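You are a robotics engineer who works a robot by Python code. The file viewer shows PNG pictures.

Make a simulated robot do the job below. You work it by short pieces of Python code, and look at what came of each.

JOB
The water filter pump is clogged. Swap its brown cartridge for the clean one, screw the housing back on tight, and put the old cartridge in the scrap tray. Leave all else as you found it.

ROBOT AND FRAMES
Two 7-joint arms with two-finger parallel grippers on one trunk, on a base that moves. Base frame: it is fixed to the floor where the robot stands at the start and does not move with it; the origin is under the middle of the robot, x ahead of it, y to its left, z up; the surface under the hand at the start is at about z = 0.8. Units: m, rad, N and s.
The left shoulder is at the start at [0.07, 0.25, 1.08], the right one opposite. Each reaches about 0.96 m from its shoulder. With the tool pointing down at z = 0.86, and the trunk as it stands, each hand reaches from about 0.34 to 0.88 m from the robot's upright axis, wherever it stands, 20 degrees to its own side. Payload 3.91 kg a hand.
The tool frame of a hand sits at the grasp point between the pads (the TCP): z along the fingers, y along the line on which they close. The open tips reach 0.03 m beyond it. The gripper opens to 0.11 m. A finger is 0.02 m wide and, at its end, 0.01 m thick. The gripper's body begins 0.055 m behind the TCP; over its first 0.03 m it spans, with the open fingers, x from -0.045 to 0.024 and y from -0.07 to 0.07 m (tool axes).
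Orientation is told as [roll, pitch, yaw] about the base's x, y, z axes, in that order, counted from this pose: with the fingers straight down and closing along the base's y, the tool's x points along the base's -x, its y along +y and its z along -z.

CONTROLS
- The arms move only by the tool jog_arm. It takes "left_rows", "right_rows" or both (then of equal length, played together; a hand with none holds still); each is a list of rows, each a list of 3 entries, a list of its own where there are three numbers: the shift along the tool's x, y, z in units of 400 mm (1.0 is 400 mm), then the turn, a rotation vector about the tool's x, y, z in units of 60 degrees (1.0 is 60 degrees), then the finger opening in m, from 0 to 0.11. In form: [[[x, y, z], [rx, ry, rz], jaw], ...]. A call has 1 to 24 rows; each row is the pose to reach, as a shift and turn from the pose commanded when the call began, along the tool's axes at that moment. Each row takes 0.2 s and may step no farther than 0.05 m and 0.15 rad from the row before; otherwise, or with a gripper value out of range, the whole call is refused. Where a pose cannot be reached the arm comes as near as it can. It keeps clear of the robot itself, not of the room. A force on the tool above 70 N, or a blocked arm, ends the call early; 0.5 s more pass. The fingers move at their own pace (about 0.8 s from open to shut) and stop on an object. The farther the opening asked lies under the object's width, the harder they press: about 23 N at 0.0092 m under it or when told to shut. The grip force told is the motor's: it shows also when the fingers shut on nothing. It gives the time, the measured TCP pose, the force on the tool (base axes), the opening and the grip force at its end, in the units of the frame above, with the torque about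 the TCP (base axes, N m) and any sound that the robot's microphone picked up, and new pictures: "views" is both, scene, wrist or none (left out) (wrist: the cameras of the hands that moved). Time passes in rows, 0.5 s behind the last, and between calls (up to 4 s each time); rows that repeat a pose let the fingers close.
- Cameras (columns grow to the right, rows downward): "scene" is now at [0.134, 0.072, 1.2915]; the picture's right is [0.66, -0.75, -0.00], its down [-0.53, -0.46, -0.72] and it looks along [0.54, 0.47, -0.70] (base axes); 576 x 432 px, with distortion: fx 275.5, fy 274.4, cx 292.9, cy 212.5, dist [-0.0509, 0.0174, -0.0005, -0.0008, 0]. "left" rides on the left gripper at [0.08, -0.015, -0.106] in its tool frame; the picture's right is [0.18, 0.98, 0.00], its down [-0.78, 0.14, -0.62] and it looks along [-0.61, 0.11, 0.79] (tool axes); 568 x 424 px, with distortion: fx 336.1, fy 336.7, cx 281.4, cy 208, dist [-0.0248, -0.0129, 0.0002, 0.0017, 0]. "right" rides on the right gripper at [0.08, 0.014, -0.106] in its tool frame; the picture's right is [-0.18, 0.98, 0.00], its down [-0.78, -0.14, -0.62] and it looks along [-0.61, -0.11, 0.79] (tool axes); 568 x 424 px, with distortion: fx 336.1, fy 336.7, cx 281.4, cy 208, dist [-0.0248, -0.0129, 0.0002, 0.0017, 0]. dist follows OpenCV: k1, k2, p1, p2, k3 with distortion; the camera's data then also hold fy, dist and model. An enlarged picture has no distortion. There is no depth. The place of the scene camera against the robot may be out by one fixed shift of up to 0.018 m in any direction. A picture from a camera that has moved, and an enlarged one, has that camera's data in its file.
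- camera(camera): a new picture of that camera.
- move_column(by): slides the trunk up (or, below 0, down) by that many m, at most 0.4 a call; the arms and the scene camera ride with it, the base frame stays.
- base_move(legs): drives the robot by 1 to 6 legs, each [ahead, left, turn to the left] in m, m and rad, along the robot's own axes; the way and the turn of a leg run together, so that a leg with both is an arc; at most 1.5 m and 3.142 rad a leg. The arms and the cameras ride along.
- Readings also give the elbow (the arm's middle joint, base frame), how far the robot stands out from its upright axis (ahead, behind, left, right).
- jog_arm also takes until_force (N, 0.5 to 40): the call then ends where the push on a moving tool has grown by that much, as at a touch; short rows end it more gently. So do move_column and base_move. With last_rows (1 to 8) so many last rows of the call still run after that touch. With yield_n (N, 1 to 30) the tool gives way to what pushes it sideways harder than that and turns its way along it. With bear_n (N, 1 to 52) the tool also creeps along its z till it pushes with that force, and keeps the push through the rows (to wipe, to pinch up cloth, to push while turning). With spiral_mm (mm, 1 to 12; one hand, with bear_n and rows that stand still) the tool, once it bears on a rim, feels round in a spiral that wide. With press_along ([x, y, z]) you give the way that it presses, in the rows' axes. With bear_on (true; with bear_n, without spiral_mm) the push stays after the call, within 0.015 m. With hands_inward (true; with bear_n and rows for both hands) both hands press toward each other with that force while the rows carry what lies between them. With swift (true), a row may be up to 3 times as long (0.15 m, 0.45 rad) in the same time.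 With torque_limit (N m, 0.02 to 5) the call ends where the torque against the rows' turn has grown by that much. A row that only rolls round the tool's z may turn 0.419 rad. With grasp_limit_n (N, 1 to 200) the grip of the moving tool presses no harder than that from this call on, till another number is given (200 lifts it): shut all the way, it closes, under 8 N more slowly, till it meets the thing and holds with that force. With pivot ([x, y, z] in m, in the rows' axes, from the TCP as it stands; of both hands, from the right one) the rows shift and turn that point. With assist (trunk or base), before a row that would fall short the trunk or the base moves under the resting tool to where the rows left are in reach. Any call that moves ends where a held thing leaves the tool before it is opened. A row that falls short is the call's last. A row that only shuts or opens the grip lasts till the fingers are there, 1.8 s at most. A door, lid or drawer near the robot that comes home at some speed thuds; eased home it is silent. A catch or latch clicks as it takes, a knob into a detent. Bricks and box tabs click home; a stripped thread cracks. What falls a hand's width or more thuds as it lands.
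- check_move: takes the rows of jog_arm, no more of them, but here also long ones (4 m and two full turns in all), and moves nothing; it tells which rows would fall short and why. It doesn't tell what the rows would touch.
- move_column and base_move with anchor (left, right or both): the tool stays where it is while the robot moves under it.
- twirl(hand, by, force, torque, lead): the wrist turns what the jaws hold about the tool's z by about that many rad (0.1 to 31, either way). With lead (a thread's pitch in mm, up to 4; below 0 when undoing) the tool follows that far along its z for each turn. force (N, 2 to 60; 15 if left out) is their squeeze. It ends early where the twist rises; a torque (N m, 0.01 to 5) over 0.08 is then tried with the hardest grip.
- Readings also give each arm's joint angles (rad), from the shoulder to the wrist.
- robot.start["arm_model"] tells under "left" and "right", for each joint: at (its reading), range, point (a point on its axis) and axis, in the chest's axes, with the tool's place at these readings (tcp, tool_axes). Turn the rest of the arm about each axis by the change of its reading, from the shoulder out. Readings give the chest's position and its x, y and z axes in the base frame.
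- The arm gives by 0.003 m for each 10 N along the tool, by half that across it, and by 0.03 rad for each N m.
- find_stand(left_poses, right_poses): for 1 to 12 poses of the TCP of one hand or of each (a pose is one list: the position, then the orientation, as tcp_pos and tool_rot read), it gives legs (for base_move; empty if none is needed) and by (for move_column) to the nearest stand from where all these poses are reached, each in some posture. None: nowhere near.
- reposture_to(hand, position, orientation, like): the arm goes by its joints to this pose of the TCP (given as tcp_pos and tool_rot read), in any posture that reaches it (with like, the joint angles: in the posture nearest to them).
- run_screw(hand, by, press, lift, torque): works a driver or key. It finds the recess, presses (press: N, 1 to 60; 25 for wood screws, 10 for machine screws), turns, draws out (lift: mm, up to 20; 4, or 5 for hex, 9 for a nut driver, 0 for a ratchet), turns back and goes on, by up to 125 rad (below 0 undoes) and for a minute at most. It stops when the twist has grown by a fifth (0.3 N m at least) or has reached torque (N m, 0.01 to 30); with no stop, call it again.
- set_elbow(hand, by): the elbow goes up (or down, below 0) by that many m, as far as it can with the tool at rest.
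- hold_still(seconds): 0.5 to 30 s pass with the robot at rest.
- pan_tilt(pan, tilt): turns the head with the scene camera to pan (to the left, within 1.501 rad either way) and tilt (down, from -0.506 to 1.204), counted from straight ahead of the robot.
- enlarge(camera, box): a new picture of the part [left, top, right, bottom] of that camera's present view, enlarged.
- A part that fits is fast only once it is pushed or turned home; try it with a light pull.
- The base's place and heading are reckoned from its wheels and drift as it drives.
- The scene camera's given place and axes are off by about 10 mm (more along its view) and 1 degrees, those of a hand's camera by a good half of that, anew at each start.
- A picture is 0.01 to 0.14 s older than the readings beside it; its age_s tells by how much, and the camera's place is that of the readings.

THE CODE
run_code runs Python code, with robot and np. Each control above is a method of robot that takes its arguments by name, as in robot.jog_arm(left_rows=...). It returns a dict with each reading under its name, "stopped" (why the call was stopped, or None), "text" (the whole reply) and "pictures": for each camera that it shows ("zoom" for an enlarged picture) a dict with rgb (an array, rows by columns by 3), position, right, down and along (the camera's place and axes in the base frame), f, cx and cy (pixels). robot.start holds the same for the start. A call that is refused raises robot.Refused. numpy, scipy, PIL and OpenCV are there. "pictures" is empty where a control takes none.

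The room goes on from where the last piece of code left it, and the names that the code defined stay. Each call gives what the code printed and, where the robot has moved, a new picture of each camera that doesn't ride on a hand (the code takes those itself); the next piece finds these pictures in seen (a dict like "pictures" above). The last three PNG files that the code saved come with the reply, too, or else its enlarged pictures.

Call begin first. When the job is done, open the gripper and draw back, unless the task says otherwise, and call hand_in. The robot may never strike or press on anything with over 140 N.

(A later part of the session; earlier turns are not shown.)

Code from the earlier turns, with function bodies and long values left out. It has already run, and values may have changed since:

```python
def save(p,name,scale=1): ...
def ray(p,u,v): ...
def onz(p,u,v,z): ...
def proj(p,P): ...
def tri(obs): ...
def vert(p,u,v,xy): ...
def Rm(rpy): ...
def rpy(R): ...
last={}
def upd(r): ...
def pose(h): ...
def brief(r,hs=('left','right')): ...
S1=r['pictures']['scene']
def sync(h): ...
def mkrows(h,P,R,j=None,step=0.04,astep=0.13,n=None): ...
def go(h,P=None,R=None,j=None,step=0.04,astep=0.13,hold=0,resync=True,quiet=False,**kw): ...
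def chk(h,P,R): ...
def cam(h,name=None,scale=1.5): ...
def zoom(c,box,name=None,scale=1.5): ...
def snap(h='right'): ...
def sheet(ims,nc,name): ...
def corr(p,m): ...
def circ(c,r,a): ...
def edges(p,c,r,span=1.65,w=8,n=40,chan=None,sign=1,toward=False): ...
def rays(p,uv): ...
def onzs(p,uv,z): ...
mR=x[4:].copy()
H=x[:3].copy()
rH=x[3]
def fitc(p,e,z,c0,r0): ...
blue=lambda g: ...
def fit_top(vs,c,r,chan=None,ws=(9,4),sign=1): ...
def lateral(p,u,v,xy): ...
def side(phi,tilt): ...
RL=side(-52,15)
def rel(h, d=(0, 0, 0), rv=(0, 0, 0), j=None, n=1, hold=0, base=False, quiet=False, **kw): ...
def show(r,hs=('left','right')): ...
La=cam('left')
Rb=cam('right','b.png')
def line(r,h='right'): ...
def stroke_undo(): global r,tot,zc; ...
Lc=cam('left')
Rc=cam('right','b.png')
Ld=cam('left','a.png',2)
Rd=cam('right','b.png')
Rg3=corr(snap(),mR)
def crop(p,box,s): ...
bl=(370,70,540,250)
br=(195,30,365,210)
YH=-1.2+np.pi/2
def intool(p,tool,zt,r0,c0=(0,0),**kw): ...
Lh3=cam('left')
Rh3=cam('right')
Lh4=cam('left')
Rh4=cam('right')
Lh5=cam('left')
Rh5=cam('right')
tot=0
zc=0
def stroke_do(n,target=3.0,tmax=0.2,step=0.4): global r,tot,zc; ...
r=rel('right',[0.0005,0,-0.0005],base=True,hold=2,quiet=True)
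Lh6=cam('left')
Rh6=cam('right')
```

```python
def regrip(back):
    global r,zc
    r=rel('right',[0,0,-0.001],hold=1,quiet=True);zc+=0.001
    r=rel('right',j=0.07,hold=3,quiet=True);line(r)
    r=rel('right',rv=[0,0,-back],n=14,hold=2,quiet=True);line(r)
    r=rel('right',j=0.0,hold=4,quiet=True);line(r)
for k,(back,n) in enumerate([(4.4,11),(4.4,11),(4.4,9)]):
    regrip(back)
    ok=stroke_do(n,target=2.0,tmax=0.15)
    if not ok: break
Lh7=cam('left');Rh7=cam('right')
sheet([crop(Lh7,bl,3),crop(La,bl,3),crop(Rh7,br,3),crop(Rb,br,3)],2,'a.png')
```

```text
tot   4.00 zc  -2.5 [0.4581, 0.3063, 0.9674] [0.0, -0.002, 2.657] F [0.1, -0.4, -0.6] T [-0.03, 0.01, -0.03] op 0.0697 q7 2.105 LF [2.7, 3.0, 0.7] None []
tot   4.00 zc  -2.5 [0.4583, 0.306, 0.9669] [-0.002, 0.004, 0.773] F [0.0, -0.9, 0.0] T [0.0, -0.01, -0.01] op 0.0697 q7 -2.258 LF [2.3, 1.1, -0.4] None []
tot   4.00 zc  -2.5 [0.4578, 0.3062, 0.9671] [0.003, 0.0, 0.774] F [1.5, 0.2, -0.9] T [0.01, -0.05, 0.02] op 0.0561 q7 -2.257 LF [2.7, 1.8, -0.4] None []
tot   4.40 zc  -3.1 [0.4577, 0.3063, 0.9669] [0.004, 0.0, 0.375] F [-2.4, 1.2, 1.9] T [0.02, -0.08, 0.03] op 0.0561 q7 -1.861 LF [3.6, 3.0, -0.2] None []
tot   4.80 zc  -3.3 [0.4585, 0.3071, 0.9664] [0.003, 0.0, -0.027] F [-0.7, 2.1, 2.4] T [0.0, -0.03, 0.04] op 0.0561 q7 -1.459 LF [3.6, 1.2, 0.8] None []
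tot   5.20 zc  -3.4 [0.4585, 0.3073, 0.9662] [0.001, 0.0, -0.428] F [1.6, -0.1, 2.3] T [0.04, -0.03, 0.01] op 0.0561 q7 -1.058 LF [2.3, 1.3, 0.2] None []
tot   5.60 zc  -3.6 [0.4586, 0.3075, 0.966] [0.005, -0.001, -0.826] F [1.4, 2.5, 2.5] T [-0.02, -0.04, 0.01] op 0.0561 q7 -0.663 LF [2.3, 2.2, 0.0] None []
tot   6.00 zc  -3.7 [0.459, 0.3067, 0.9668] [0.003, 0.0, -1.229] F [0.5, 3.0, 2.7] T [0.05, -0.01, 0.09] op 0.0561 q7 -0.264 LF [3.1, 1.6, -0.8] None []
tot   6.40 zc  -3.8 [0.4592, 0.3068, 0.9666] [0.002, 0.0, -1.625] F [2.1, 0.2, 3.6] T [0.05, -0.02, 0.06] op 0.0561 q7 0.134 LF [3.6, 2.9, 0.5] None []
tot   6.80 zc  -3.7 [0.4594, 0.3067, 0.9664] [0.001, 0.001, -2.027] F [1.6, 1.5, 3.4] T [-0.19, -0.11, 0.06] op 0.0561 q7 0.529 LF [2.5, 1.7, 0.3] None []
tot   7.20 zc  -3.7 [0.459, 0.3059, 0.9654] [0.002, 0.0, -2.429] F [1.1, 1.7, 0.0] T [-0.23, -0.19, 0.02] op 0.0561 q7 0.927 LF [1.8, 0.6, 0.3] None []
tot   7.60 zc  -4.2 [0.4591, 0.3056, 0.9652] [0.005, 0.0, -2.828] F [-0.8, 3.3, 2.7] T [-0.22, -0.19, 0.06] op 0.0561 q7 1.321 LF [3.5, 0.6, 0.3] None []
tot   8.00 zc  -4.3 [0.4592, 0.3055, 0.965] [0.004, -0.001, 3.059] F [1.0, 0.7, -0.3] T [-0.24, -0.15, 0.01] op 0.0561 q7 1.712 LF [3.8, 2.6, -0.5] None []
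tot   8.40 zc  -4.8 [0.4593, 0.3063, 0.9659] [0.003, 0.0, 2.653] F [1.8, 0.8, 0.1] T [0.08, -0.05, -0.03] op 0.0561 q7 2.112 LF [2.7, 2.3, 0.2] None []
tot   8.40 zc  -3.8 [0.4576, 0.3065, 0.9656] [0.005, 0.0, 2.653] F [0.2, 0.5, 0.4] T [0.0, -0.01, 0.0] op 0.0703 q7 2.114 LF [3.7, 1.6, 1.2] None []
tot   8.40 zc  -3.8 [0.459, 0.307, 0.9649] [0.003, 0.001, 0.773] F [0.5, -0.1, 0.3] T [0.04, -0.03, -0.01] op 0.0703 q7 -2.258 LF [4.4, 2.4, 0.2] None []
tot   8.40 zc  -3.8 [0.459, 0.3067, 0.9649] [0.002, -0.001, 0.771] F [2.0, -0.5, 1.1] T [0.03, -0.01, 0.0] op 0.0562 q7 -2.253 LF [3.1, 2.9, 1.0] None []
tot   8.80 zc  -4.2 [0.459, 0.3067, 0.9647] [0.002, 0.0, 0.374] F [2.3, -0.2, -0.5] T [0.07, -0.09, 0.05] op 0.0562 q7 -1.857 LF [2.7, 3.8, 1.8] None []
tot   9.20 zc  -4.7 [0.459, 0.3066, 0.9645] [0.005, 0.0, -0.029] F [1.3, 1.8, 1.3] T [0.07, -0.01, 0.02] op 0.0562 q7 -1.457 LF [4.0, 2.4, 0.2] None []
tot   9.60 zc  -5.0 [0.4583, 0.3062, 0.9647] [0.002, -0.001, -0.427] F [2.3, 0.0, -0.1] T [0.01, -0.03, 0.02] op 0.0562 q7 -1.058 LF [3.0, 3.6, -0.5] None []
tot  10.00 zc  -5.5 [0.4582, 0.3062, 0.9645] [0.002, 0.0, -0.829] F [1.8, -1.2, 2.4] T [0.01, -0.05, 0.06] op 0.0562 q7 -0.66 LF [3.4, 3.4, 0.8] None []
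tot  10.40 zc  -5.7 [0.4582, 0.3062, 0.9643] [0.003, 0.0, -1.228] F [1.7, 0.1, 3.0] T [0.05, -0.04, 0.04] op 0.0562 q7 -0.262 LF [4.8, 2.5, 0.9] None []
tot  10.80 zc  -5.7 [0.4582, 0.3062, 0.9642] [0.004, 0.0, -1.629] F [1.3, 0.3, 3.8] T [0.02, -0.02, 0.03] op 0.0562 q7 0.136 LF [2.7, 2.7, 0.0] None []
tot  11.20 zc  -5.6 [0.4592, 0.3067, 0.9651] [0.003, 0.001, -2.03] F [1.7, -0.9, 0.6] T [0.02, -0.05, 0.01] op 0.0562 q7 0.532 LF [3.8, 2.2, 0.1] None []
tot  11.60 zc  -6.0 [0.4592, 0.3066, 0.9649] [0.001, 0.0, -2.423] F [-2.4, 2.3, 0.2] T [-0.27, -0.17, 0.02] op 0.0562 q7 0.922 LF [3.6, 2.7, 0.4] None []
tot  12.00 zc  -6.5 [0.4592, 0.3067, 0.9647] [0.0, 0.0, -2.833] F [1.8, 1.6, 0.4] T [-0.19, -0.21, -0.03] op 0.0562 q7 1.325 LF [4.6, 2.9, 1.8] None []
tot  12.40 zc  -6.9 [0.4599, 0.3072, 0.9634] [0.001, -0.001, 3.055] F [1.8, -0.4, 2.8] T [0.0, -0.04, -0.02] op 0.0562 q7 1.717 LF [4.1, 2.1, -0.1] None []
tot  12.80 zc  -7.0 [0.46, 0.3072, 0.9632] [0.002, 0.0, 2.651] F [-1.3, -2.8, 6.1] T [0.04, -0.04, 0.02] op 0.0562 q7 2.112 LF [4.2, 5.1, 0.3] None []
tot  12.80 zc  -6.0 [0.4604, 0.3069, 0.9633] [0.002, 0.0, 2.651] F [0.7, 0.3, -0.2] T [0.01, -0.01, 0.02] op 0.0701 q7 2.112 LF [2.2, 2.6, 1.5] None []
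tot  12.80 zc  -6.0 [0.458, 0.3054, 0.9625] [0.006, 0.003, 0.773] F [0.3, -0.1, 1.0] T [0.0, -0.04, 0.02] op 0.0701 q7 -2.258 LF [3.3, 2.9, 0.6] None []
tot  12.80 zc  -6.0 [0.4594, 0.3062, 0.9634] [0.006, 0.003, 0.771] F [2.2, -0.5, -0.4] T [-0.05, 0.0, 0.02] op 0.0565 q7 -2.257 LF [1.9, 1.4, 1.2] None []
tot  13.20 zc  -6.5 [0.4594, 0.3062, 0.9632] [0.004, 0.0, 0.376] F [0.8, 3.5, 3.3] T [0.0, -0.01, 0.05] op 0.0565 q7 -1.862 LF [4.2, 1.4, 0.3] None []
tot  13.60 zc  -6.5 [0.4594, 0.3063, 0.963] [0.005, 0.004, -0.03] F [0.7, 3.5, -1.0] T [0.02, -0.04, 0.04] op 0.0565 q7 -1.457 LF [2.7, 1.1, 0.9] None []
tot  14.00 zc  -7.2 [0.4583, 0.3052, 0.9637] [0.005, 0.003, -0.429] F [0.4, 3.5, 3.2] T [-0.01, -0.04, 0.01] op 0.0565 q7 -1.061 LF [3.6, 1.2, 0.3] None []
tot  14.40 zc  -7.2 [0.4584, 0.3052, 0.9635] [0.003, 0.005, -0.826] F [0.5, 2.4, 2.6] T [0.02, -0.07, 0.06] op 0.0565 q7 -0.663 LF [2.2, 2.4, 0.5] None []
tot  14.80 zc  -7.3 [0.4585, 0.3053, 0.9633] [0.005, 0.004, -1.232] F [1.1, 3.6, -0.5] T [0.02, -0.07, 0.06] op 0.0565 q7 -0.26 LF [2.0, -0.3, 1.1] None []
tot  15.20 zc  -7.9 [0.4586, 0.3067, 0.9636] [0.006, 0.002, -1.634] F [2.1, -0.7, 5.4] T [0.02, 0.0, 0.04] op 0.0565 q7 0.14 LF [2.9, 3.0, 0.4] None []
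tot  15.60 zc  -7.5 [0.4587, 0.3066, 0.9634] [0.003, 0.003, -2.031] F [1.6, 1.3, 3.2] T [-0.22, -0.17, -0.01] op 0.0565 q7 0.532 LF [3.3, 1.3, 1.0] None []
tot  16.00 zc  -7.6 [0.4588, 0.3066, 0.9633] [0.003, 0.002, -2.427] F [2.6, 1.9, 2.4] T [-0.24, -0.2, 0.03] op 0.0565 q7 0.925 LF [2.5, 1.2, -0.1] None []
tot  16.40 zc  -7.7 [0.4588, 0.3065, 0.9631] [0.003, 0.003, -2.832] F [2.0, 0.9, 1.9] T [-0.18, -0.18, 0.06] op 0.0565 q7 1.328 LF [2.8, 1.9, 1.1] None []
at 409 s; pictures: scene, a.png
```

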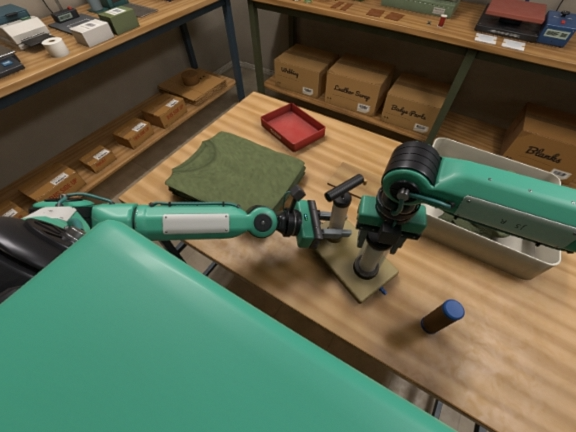

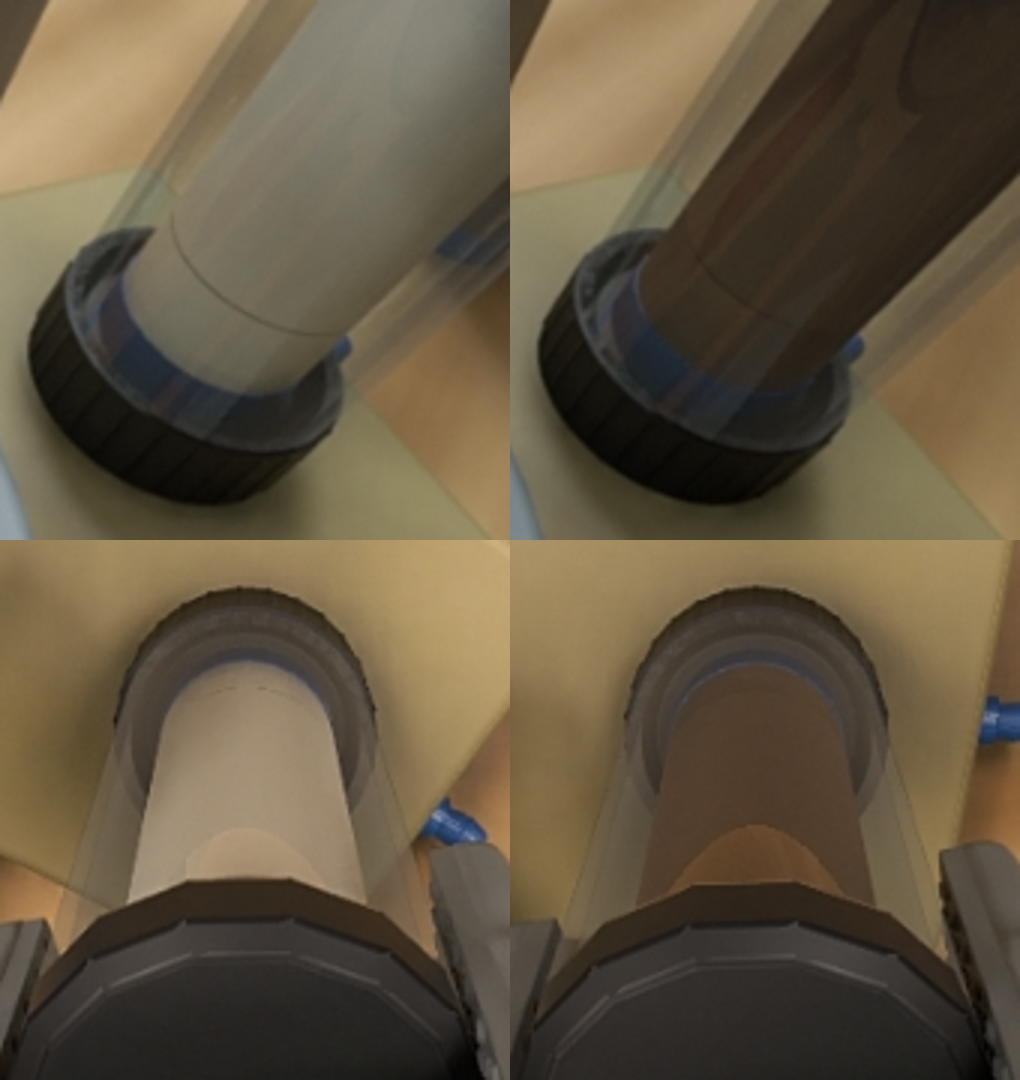

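```python
r=rel('right',[0,0,-0.0005],hold=1,quiet=True)
r=rel('right',j=0.07,hold=3,quiet=True)
r=rel('right',[0,0,0.002],rv=[0,0,-3.53],n=12,hold=2,quiet=True);line(r)
r=rel('right',j=0.0,hold=4,quiet=True);line(r)
ok=stroke_do(18,target=2.0,tmax=0.14,step=0.2)
print('fine')
for i in range(12):
    ok=stroke_do(1,target=2.0,tmax=0.40,step=0.06)
    if not ok: break
r=upd(robot.hold_still(seconds=1.0));show(r)
Lh8=cam('left');Rh8=cam('right')
sheet([crop(Lh8,bl,3),crop(La,bl,3)],2,'a.png')
```

```text
tot  16.40 zc  -7.7 [0.4597, 0.3071, 0.9603] [0.0, 0.003, 0.702] F [-0.9, 0.8, 0.7] T [0.02, 0.0, 0.02] op 0.0702 q7 -2.183 LF [3.0, 3.2, 0.8] None []
tot  16.40 zc  -7.7 [0.4602, 0.307, 0.9603] [-0.002, -0.002, 0.7] F [1.9, 0.0, 0.0] T [-0.19, -0.15, -0.02] op 0.0559 q7 -2.18 LF [3.5, 2.2, 0.3] None []
tot  16.60 zc  -8.1 [0.4602, 0.3069, 0.9602] [-0.003, 0.0, 0.505] F [1.0, 2.6, 0.3] T [-0.19, -0.17, 0.01] op 0.0559 q7 -1.986 LF [3.7, 0.9, 1.0] None []
tot  16.80 zc  -8.4 [0.4602, 0.307, 0.9601] [-0.002, 0.0, 0.304] F [2.4, 0.1, 0.0] T [0.06, -0.04, 0.01] op 0.0559 q7 -1.787 LF [3.2, 3.1, 0.8] None []
tot  17.00 zc  -8.8 [0.4602, 0.3069, 0.96] [-0.002, 0.001, 0.104] F [2.5, -0.7, 2.8] T [0.02, -0.01, 0.02] op 0.0559 q7 -1.588 LF [3.5, 2.4, -0.2] None []
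tot  17.20 zc  -8.8 [0.4601, 0.3069, 0.9599] [-0.001, 0.002, -0.1] F [3.0, -0.7, 3.3] T [0.07, -0.01, 0.05] op 0.0559 q7 -1.388 LF [3.6, 3.1, 1.2] None []
tot  17.40 zc  -8.7 [0.4601, 0.3069, 0.9598] [-0.002, 0.003, -0.298] F [1.9, 0.1, 1.1] T [0.04, -0.02, 0.05] op 0.0559 q7 -1.189 LF [3.0, 3.2, -0.5] None []
tot  17.60 zc  -8.9 [0.459, 0.3066, 0.9595] [0.0, 0.001, -0.501] F [1.5, 1.0, 0.3] T [0.07, -0.02, 0.02] op 0.0559 q7 -0.99 LF [3.2, 1.9, 0.8] None []
tot  17.80 zc  -9.3 [0.459, 0.3066, 0.9594] [-0.001, 0.001, -0.701] F [2.5, -0.1, 2.7] T [0.02, -0.03, 0.03] op 0.0559 q7 -0.791 LF [3.5, 3.4, -0.6] None []
tot  18.00 zc  -9.3 [0.4589, 0.3065, 0.9593] [-0.001, 0.002, -0.896] F [1.5, 1.9, 2.6] T [-0.05, -0.02, 0.03] op 0.0559 q7 -0.599 LF [3.2, 0.1, 0.5] None []
tot  18.20 zc  -9.3 [0.4589, 0.3066, 0.9592] [-0.002, 0.002, -1.101] F [2.8, -0.7, 3.8] T [0.04, -0.01, 0.07] op 0.0559 q7 -0.393 LF [2.8, 2.5, -0.1] None []
tot  18.40 zc  -9.1 [0.4589, 0.3066, 0.9592] [-0.002, 0.003, -1.294] F [2.2, -0.4, -0.7] T [0.02, -0.03, 0.05] op 0.0559 q7 -0.201 LF [3.7, 2.4, 0.4] None []
tot  18.60 zc  -9.6 [0.4588, 0.3066, 0.9591] [-0.002, 0.001, -1.494] F [2.6, -0.8, 1.9] T [0.03, -0.04, 0.18] op 0.0559 q7 -0.003 LF [2.6, 1.9, 1.1] None []
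fine
tot  18.66 zc  -9.7 [0.4588, 0.3066, 0.959] [-0.002, 0.001, -1.55] F [3.1, -0.5, 1.8] T [0.05, -0.01, 0.28] op 0.0559 q7 0.056 LF [2.9, 3.2, -0.8] None []
tot  18.72 zc  -9.7 [0.4588, 0.3066, 0.959] [-0.001, 0.003, -1.612] F [1.6, -1.0, 1.8] T [0.02, -0.01, 0.33] op 0.0559 q7 0.117 LF [3.0, 1.4, 0.7] None []
tot  18.78 zc  -9.8 [0.4588, 0.3066, 0.959] [-0.002, 0.002, -1.671] F [2.7, -0.5, 3.3] T [0.04, -0.02, 0.34] op 0.0559 q7 0.175 LF [2.8, 2.6, -0.2] None []
tot  18.84 zc  -9.6 [0.4593, 0.306, 0.9589] [-0.002, 0.003, -1.73] F [2.6, 0.1, 0.9] T [0.01, -0.09, 0.32] op 0.0559 q7 0.232 LF [3.0, 2.0, -0.4] None []
tot  18.90 zc  -9.8 [0.459, 0.307, 0.9584] [-0.002, 0.002, -1.779] F [0.8, -0.5, 3.7] T [0.0, -0.06, 0.69] op 0.0559 q7 0.279 LF [3.5, 1.4, 0.4] None []
t 437.2 stopped: None
  left [0.5077, 0.4107, 0.8745] [0.003, 1.305, 2.228] F [2.9, 2.5, 0.9] T [0.05, -0.04, 0.17] open 0.0356 22.6 q [0.269, 0.958, -0.918, 1.97, 1.635, -0.077, 2.274]
  right [0.459, 0.307, 0.9584] [-0.002, 0.002, -1.779] F [1.6, -2.1, 3.5] T [0.0, -0.05, 0.71] open 0.0559 23.0 q [1.428, 0.204, -1.686, 1.829, -1.747, 1.464, 0.279]
at 437 s; pictures: scene, a.png
```

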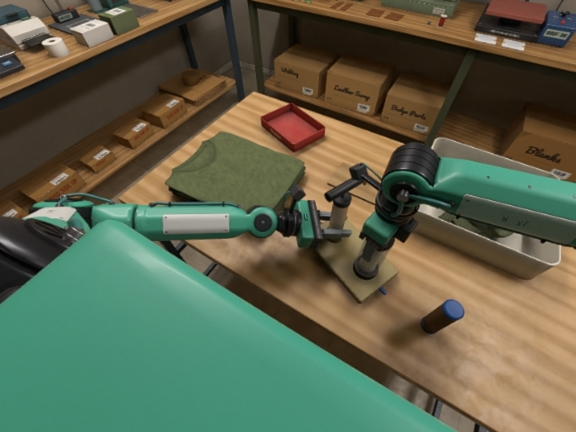

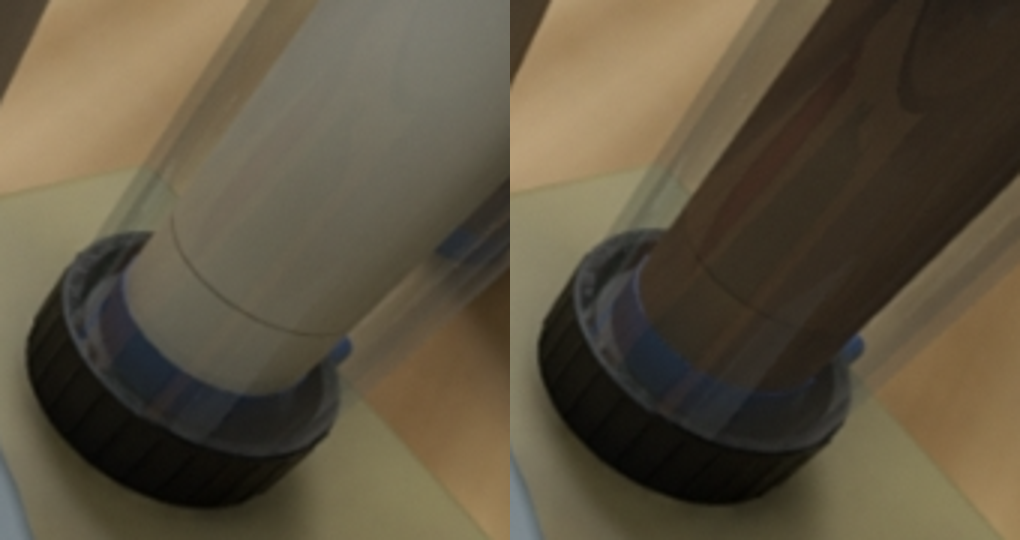

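```python
r=rel('right',j=0.062,hold=3,quiet=True)
r=rel('right',j=0.08,hold=2)
r=rel('right',[0,0,0.11],base=True,n=8,hold=2,until_force=6)
Fv=corr(snap(),mR);e=edges(Fv,H,rH);print('cap',fitc(Fv,e,H[2],H[:2],rH))
r=rel('left',j=0.044,hold=3,quiet=True)
r=rel('left',j=0.075,hold=3)
r=rel('left',[0.012,0,-0.10],n=8,hold=1,until_force=6)
Lz=cam('left','a.png')
```

```text
t 439.4 stopped: None
  right [0.4602, 0.307, 0.9587] [-0.003, -0.003, -1.805] F [-0.5, 0.1, -1.0] T [0.01, -0.01, -0.01] open 0.0802 0.0 q [1.426, 0.202, -1.686, 1.826, -1.745, 1.468, 0.304]
  >> ["right joints allow a turn about the tool's z of: [2.967, -3.316]"]
t 444.4 stopped: None
  right [0.4593, 0.3058, 1.0677] [-0.003, -0.003, -1.805] F [0.0, -0.5, 0.7] T [0.01, 0.0, 0.0] open 0.0802 0.1 q [1.567, 0.213, -1.543, 1.868, -1.566, 1.595, 0.319]
  >> ["right joints allow a turn about the tool's z of: [2.618, -3.316]"]
cap [0.4602 0.307  0.0286]
t 446.8 stopped: None
  left [0.5075, 0.4107, 0.875] [0.017, 1.306, 2.237] F [-0.3, 0.6, -0.2] T [0.01, -0.02, 0.0] open 0.0746 0.1 q [0.258, 0.953, -0.904, 1.969, 1.655, -0.087, 2.253]
  >> ["left joints allow a turn about the tool's z of: [5.236, -1.92]"]
t 451.2 stopped: None
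  left [0.4505, 0.4829, 0.9138] [0.017, 1.306, 2.237] F [0.1, 0.8, -0.2] T [0.01, -0.01, -0.02] open 0.0746 0.1 q [-0.213, 1.052, -0.386, 2.124, 2.023, -0.25, 1.869]
  >> ["left joints allow a turn about the tool's z of: [5.061, -1.745]"]
at 451 s; pictures: scene, a.png
```

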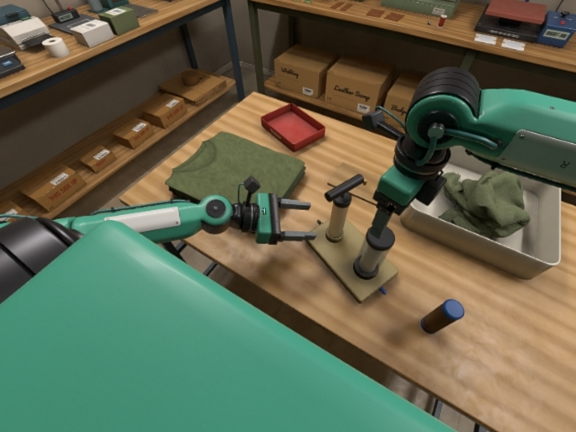

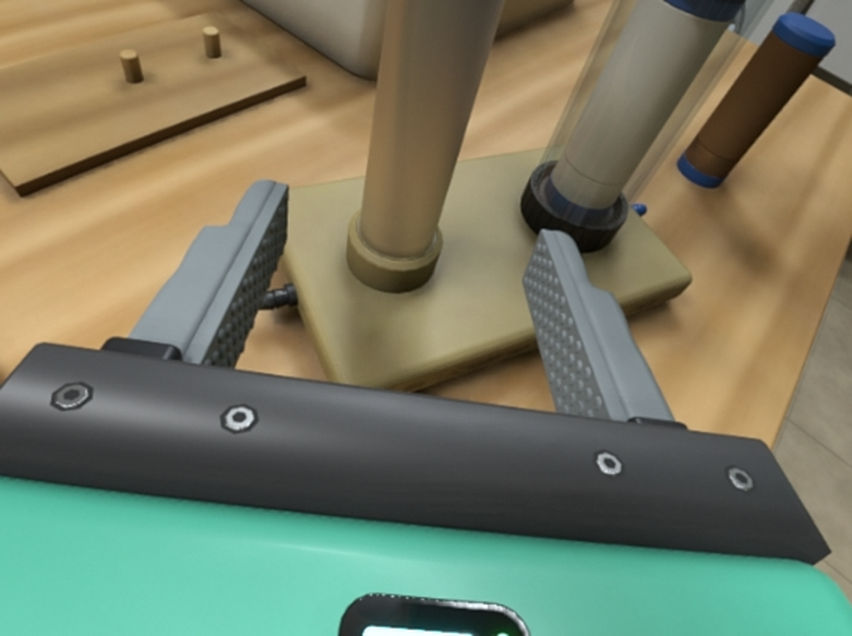

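```python
r=go('left',[0.43,0.52,1.10],RL,hold=1)
# right hand: one more look at the old cartridge, then out of the way
ov2=[]
for yaw in (-1.8,0.0):
    r=go('right',[0.42,0.129,1.07],Rm([0,0,yaw]),hold=2,quiet=True);ov2.append(corr(snap(),mR))
O2=fit_top(ov2+[Rg3],[0.42,0.129,0.913],0.0197,blue)
r=go('right',[0.48,-0.17,1.13],Rm([0,0,0]),j=0.11,hold=1)
S3=zoom('scene',[250,90,340,160],'a.png',1.6)
for phi in (-40,-50,-60):
    R=side(phi,20);Gp=np.array([O2[0],O2[1],0.862])-0.014*R[:,2]
    print(phi);chk('left',Gp-0.08*R[:,2],R);chk('left',Gp,R)
```

```text
t 453.0 stopped: None
  left [0.4283, 0.5212, 1.0992] [-0.016, 1.304, 2.215] F [-0.2, 0.2, 0.1] T [-0.01, -0.02, 0.0] open 0.0746 0.0 q [-0.829, 1.332, 0.55, 2.423, 2.011, -0.278, 2.334]
  >> ["left joints allow a turn about the tool's z of: [5.585, -1.047]"]
fit [0.4187 0.1282 0.9121 0.0197] [40, 40, 40]
    [0.4184 0.1284 0.0197]
    [0.4191 0.1284 0.0197]
    [0.4187 0.1275 0.0197]
t 462.0 stopped: None
  right [0.475, -0.1683, 1.1315] [0.0, 0.001, -0.004] F [-0.3, 0.0, 0.2] T [0.01, -0.04, 0.05] open 0.11 0.0 q [1.559, 1.346, -1.377, 2.032, -1.494, 1.733, -2.445]
  >> ["right joints allow a turn about the tool's z of: [5.411, -0.524]"]
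-40
left hand would fall short: row 3, 4, 5, 6, 7, 8 (row 3: joint 1, 4 at its end (1 is at the shoulder); short by 0.048 m and 0.035 rad; another posture of the arm reaches the last pose; with assist the robot looks for a place from which the rows are in reach)
every row is in reach
-50
every row is in reach
every row is in reach
-60
every row is in reach
every row is in reach
at 462 s; pictures: scene, a.png
```

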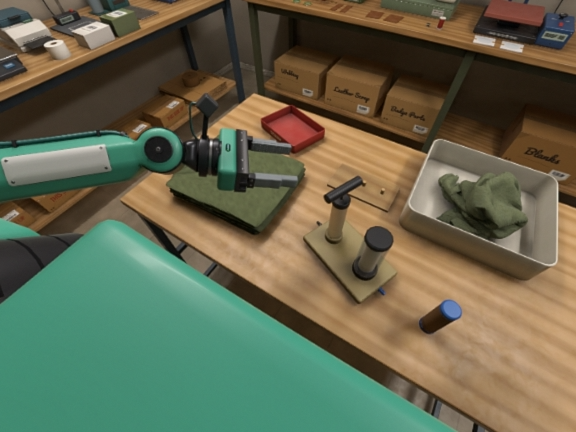

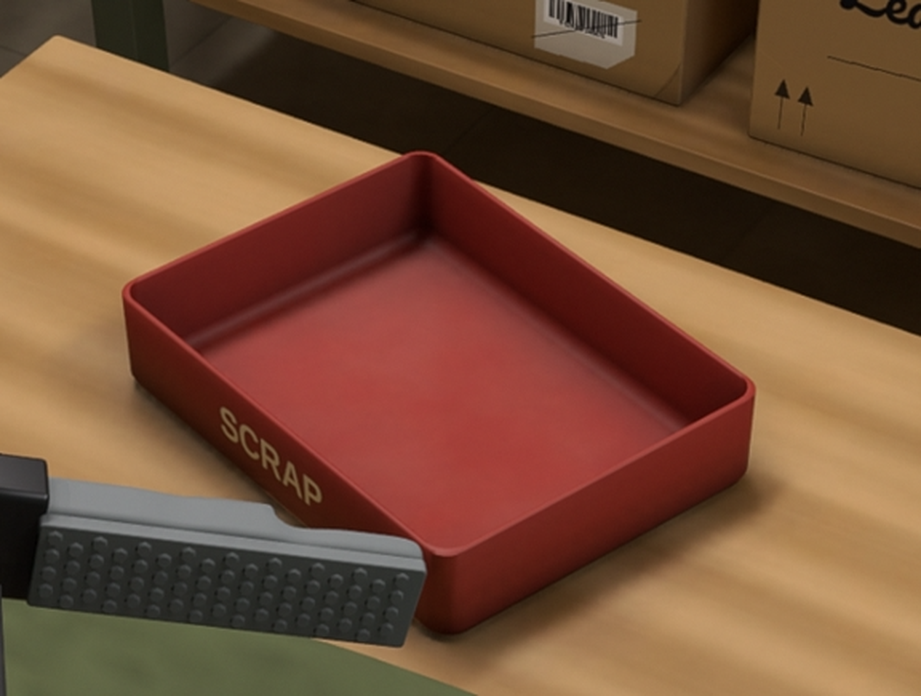

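```python
TC=np.array([onz(S3,u/1.6,v/1.6,0.836) for u,v in [(122,293),(420,149),(757,387),(443,558)]]);print(TC,TC.mean(0))
print('legs',onz(S1,150,365,0),onz(S1,157,336,0.03),onz(S1,412,398,0.03))
RP=side(-50,20);Gp=np.array([O2[0],O2[1],0.863])-0.013*RP[:,2]
preP=Gp-0.075*RP[:,2]
r=go('left',[0.43,0.50,1.13],RP,quiet=True)
chk('left',[0.40,0.19,1.13],RP)
r=go('left',[0.40,0.19,1.13],RP,hold=1,step=0.03)
print(r['left_elbow'])
chk('left',preP+[0,0,0.06],RP)
Lp=cam('left','a.png')
```

```text
[[0.8007 0.8477 0.836 ]
 [0.9365 0.8016 0.836 ]
 [0.8756 0.6207 0.836 ]
 [0.7384 0.6691 0.836 ]] [0.8378 0.7348 0.836 ]
legs [0.3051 0.9976 0.    ] [0.4298 1.0167 0.03  ] [ 0.4115 -0.2128  0.03  ]
left hand would fall short: row 1, 2, 3, 4, 5, 6, 7, 8 (row 1: joint 4, 7 at its end (1 is at the shoulder); short by 0.019 m and 0.0 rad; another posture of the arm reaches the last pose; with assist the robot looks for a place from which the rows are in reach)
t 466.1 stopped: None
  left [0.4291, 0.481, 1.1293] [-0.007, 1.222, 2.258] F [0.1, 0.1, -0.5] T [0.0, -0.02, -0.01] open 0.0746 0.0 q [-0.199, 1.082, 0.176, 2.517, 1.363, -0.709, 3.016]
  >> ['left hand out of reach, approached as far as the arm can: row 1 (row 1: joint 4, 7 at its end (1 is at the shoulder); short by 0.008 m and 0.0 rad)', "left joints allow a turn about the tool's z of: [6.283, 0.0]"]
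[0.0518, 0.8563, 1.0722]
left hand would fall short: row 1, 2, 3, 4, 5, 6, 7, 8 (row 1: joint 4, 7 at its end (1 is at the shoulder); short by 0.04 m and 0.0 rad; another posture of the arm reaches the last pose; with assist the robot looks for a place from which the rows are in reach)
at 466 s; pictures: scene, a.png
```

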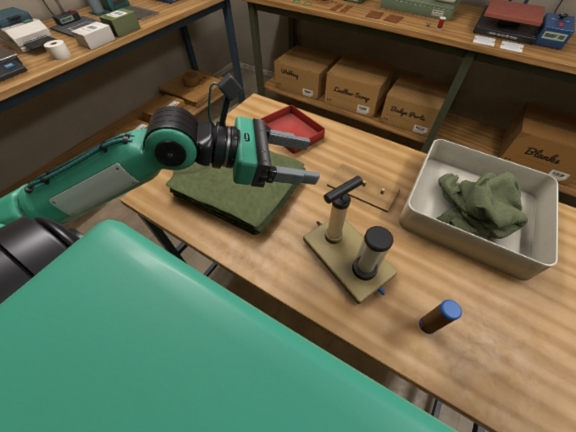

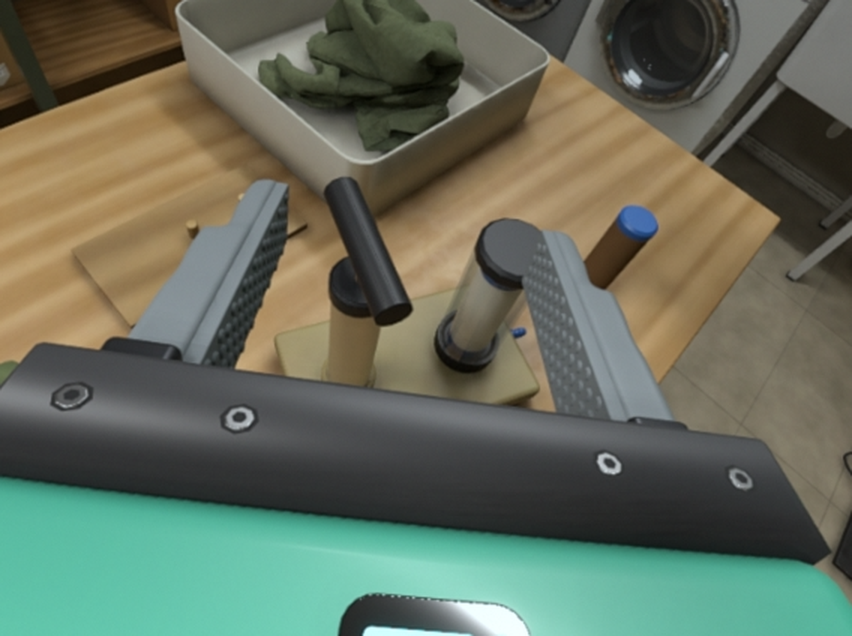

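```python
r=go('left',[0.45,0.52,1.09],RP,quiet=True)
r=upd(robot.move_column(by=0.13));brief(r)
chk('left',[0.45,0.50,1.115],RP)
r=go('left',[0.45,0.50,1.115],RP,hold=1)
chk('left',[0.41,0.18,1.115],RP)
chk('left',preP+[0,0,0.06],RP)
```

```text
t 469.0 stopped: None
  left [0.4513, 0.5202, 1.2225] [-0.007, 1.222, 2.259] F [0.2, -0.4, 0.7] T [0.03, 0.01, -0.04] open 0.0746 0.1 q [-0.311, 1.052, 0.236, 2.384, 1.55, -0.674, 2.719]
  right [0.4771, -0.1696, 1.2599] [0.0, 0.001, -0.004] F [0.7, 0.1, 0.1] T [0.0, -0.02, 0.02] open 0.11 0.0 q [1.602, 1.347, -1.428, 2.032, -1.487, 1.721, -2.445]
every row is in reach
t 470.7 stopped: None
  left [0.4482, 0.4996, 1.116] [0.019, 1.229, 2.29] F [-0.1, -0.2, -0.6] T [0.03, -0.01, 0.01] open 0.0746 0.0 q [-0.344, 0.906, 0.003, 2.276, 1.456, -0.569, 2.498]
  >> ["left joints allow a turn about the tool's z of: [6.283, -0.524]"]
every row is in reach
every row is in reach
at 471 s; pictures: scene
```

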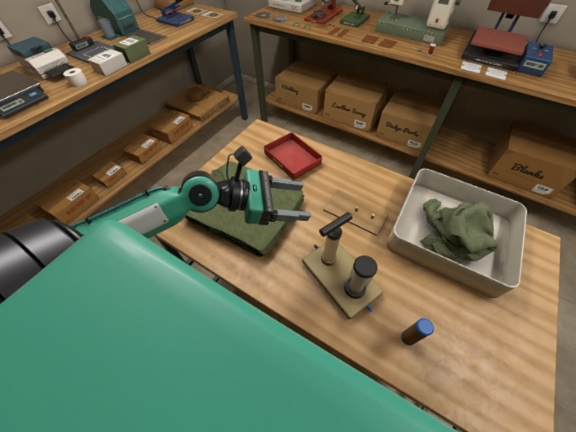

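```python
r=go('left',[0.41,0.18,1.115],RP,hold=1,step=0.03)
chk('left',preP+[0,0,0.07],RP)
r=go('left',preP+[0,0,0.07],RP,hold=1,step=0.02)
print(r['left_elbow'])
chk('left',Gp,RP)
Lp=cam('left','a.png')
r=upd(robot.pan_tilt(pan=0.0,tilt=1.05));save(r['pictures']['scene'],'b.png',1.6)
```

```text
t 474.1 stopped: None
  left [0.4104, 0.1812, 1.1118] [0.008, 1.218, 2.274] F [0.0, -0.1, -0.4] T [0.04, 0.01, -0.02] open 0.0746 0.0 q [-0.26, -0.15, -0.52, 2.297, 0.311, -1.045, 2.595]
  >> ["left joints allow a turn about the tool's z of: [6.283, 0.0]"]
every row is in reach
t 476.3 stopped: None
  left [0.3678, 0.1913, 0.9625] [-0.017, 1.217, 2.25] F [0.1, -0.4, 0.0] T [-0.03, 0.02, 0.0] open 0.0746 0.0 q [-0.401, 0.065, -0.545, 2.051, 0.503, -0.574, 2.433]
  >> ["left joints allow a turn about the tool's z of: [6.283, -0.698]"]
[-0.0714, 0.5125, 1.0139]
every row is in reach
at 478 s; pictures: scene, a.png, b.png
```

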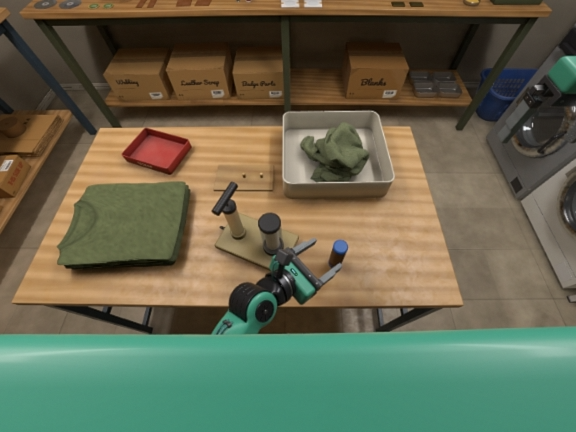

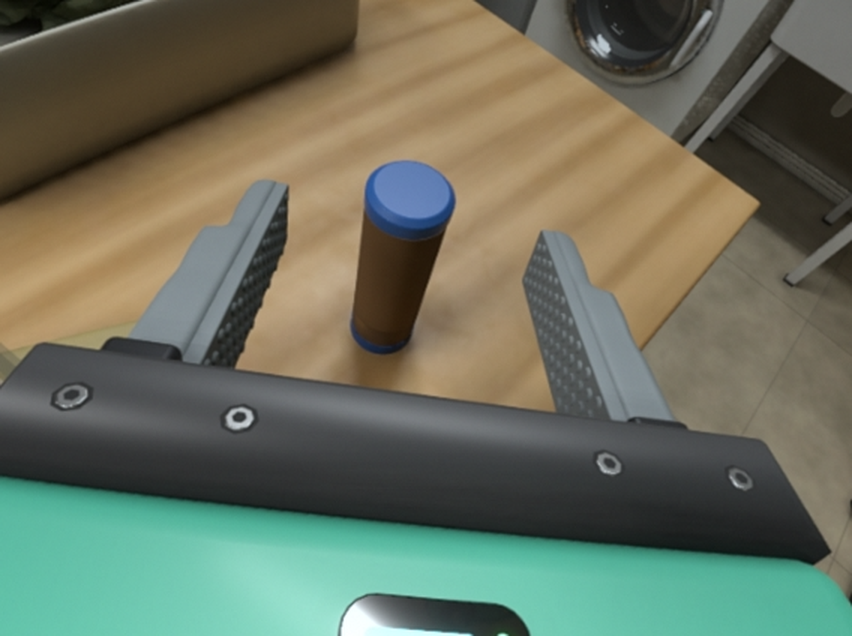

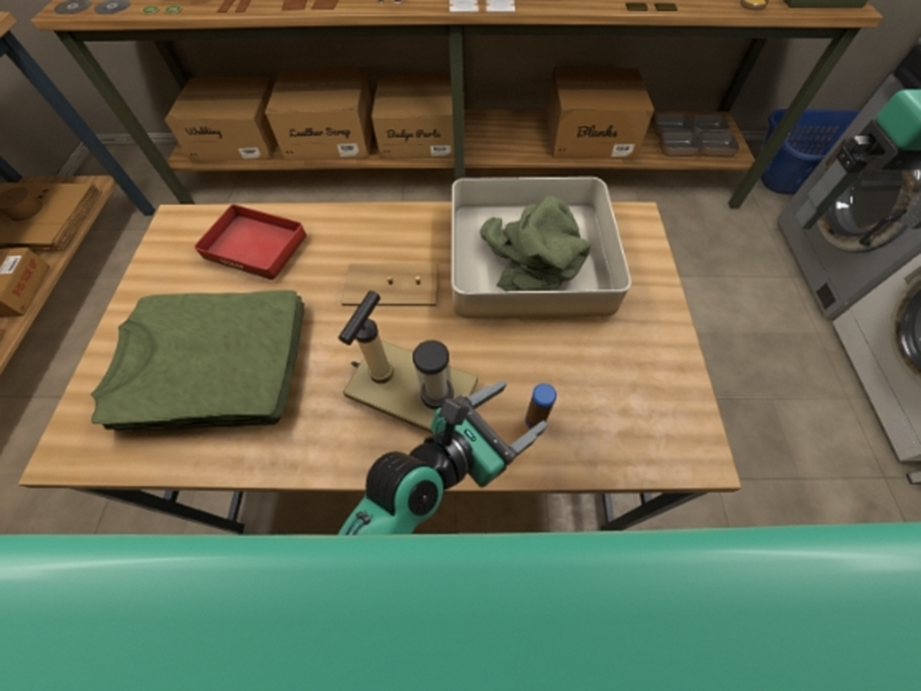

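```python
r=go('left',Gp-0.05*RP[:,2]+[0,0,0.005],RP,hold=1,step=0.01,until_force=4)
Lp1=cam('left')
r=go('left',Gp,RP,hold=2,step=0.008,until_force=4)
Lp2=cam('left','a.png',2)
print(Gp,r['left_elbow'])
zoom('scene',[220,200,380,330],'b.png',1.4);
```

```text
t 481.1 stopped: None
  left [0.3793, 0.1743, 0.8919] [-0.001, 1.222, 2.273] F [-1.2, 0.2, 0.0] T [0.0, 0.01, -0.01] open 0.0746 0.2 q [-0.311, 0.103, -0.616, 1.813, 0.597, -0.363, 2.396]
  >> ["left joints allow a turn about the tool's z of: [6.283, -0.873]"]
t 483.8 stopped: None
  left [0.4093, 0.1372, 0.8666] [0.001, 1.222, 2.266] F [0.1, 0.4, 0.2] T [0.04, 0.0, -0.01] open 0.0746 0.1 q [-0.208, 0.03, -0.646, 1.648, 0.62, -0.325, 2.368]
  >> ["left joints allow a turn about the tool's z of: [6.283, -0.698]"]
[0.4109 0.1375 0.8674] [0.0064, 0.4996, 0.9932]
at 484 s; pictures: scene, a.png, b.png
```

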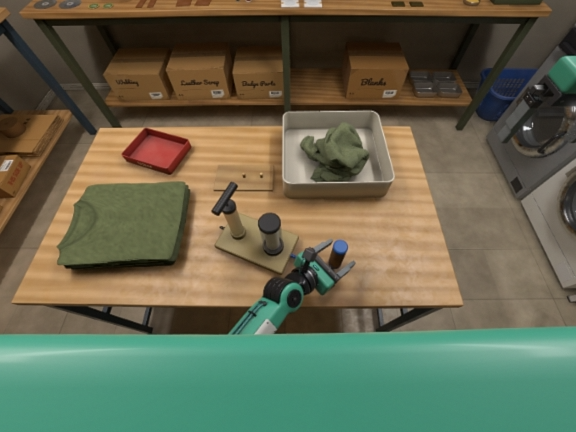

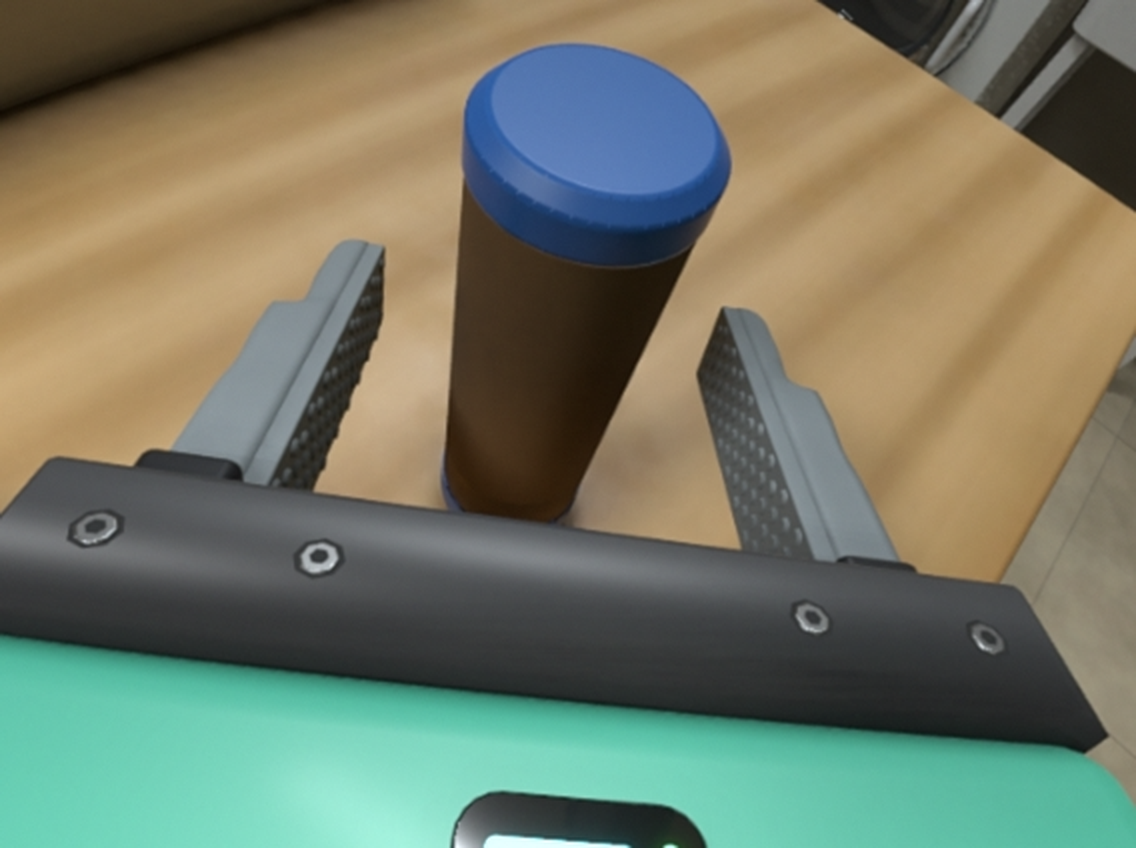

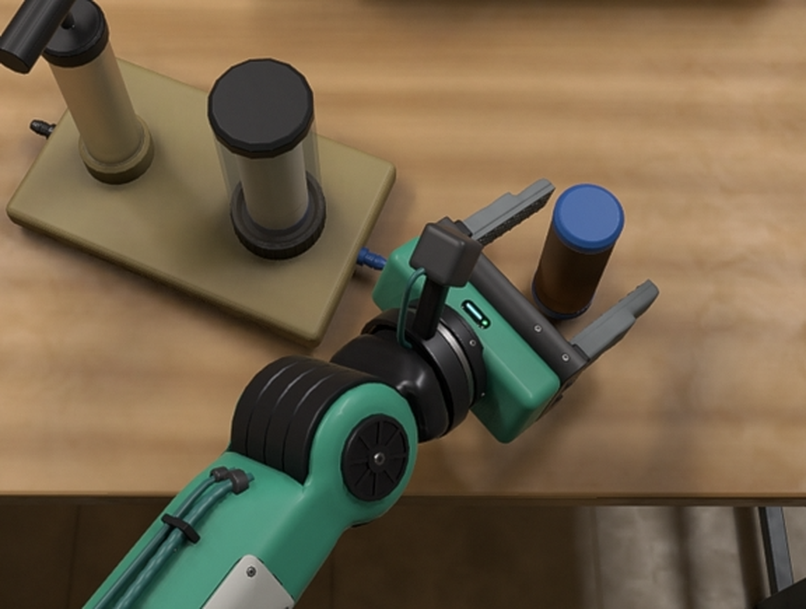

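```python
r=rel('left',[0,-0.0007,0],j=0.046,hold=3,quiet=True)
r=rel('left',j=0.0,hold=5,grasp_limit_n=6,quiet=True)
r=rel('left',j=0.0,hold=3,grasp_limit_n=200)
Pg,Rg_=pose('left')
cart_c=Rg_.T@(np.array([O2[0],O2[1],0.8565])-Pg);cart_u=Rg_.T@np.array([0,0,1.]);print(cart_c,cart_u)
Lq=cam('left')
r=rel('left',[0,0,0.03],base=True,n=5,until_force=8)
chk('left',[0.44,0.13,1.13],RP)
r=go('left',[0.44,0.13,1.13],RP,step=0.025,hold=1)
Lq2=cam('left');sheet([Lq['rgb'],Lq2['rgb']],2,'a.png')
tax=(TC[0]-TC[3]+TC[1]-TC[2]);az=np.arctan2(tax[1],tax[0]);print(np.degrees(az))
RT=Rm([0,np.radians(-20),az]);print(RT@cart_u)
PT=np.array([*TC.mean(0)[:2],0.82])-RT@cart_c;print(PT)
print(robot.find_stand(left_poses=[[*PT,*rpy(RT)],[*(PT+[0,0,0.12]),*rpy(RT)]])['text'])
```

```text
t 487.9 stopped: None
  left [0.4106, 0.137, 0.867] [0.006, 1.223, 2.273] F [0.5, 0.4, 0.3] T [0.0, -0.02, 0.05] open 0.0371 21.9 q [-0.206, 0.033, -0.648, 1.648, 0.627, -0.321, 2.367]
  >> ["left joints allow a turn about the tool's z of: [6.283, -0.698]"]
[-0.0058 -0.0006  0.0149] [ 0.9401  0.002  -0.3408]
t 489.5 stopped: None
  left [0.4116, 0.1371, 0.8964] [0.005, 1.22, 2.271] F [0.1, 0.0, -2.4] T [0.0, 0.04, 0.0] open 0.0371 21.8 q [-0.244, -0.007, -0.602, 1.735, 0.565, -0.417, 2.379]
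  >> ["left joints allow a turn about the tool's z of: [6.283, -0.524]"]
every row is in reach
t 492.1 stopped: None
  left [0.438, 0.1296, 1.1306] [0.005, 1.22, 2.271] F [-0.2, 1.4, -1.6] T [0.0, 0.01, -0.03] open 0.0371 22.0 q [-0.094, -0.161, -0.642, 2.192, 0.185, -1.038, 2.789]
  >> ["left joints allow a turn about the tool's z of: [6.283, 0.0]"]
71.08033256830892
[-0.3262 -0.9453 -0.0013]
[0.8338 0.725  0.832 ]
legs: [[0.225, 0.0, 0.0]]
by: -0.1
at 492 s; pictures: scene, a.png
```

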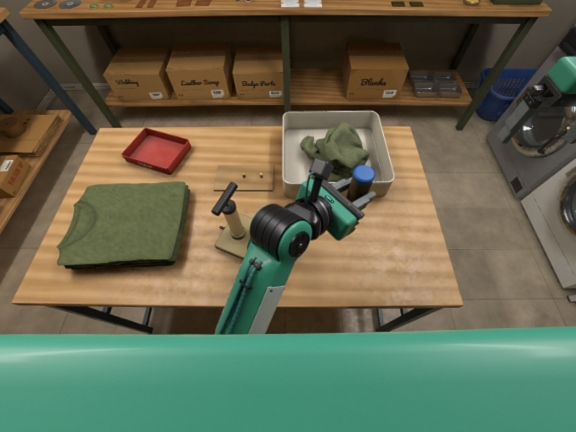

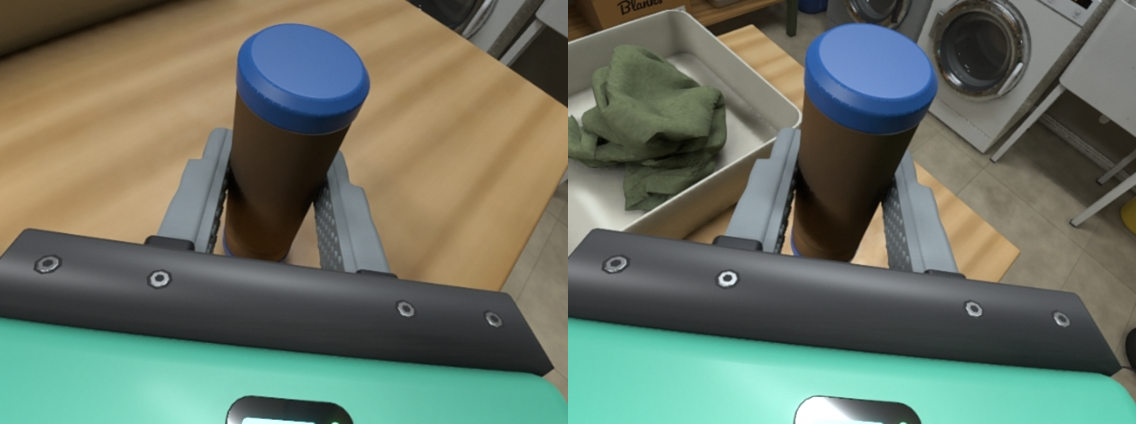

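```python
Sx=seen['scene']
print([onz(Sx,u,v,0.03) for u,v in [(150,308),(146,330),(380,310),(381,328)]])
chk('left',[0.60,0.45,1.17],RT)
r=go('left',[0.56,0.25,1.17],RP,step=0.025,quiet=True)
chk('left',[0.62,0.50,1.17],RT)
r=go('left',[0.62,0.50,1.17],RT,step=0.025,astep=0.09,hold=1)
print(r['left_elbow'])
Lq3=cam('left','a.png')
```

```text
[array([0.4111, 1.029 , 0.03  ]), array([0.2981, 1.0225, 0.03  ]), array([ 0.4065, -0.2224,  0.03  ]), array([ 0.3146, -0.2145,  0.03  ])]
every row is in reach
every row is in reach
t 499.6 stopped: None
  left [0.6191, 0.5001, 1.1673] [-0.002, -0.342, 1.239] F [-0.3, 0.5, -0.7] T [0.0, 0.02, -0.01] open 0.0371 22.2 q [1.36, 0.709, -1.382, 1.744, 1.143, -1.854, 2.201]
  >> ["left joints allow a turn about the tool's z of: [5.236, -0.873]"]
[0.3817, 0.745, 1.3221]
at 500 s; pictures: scene, a.png
```

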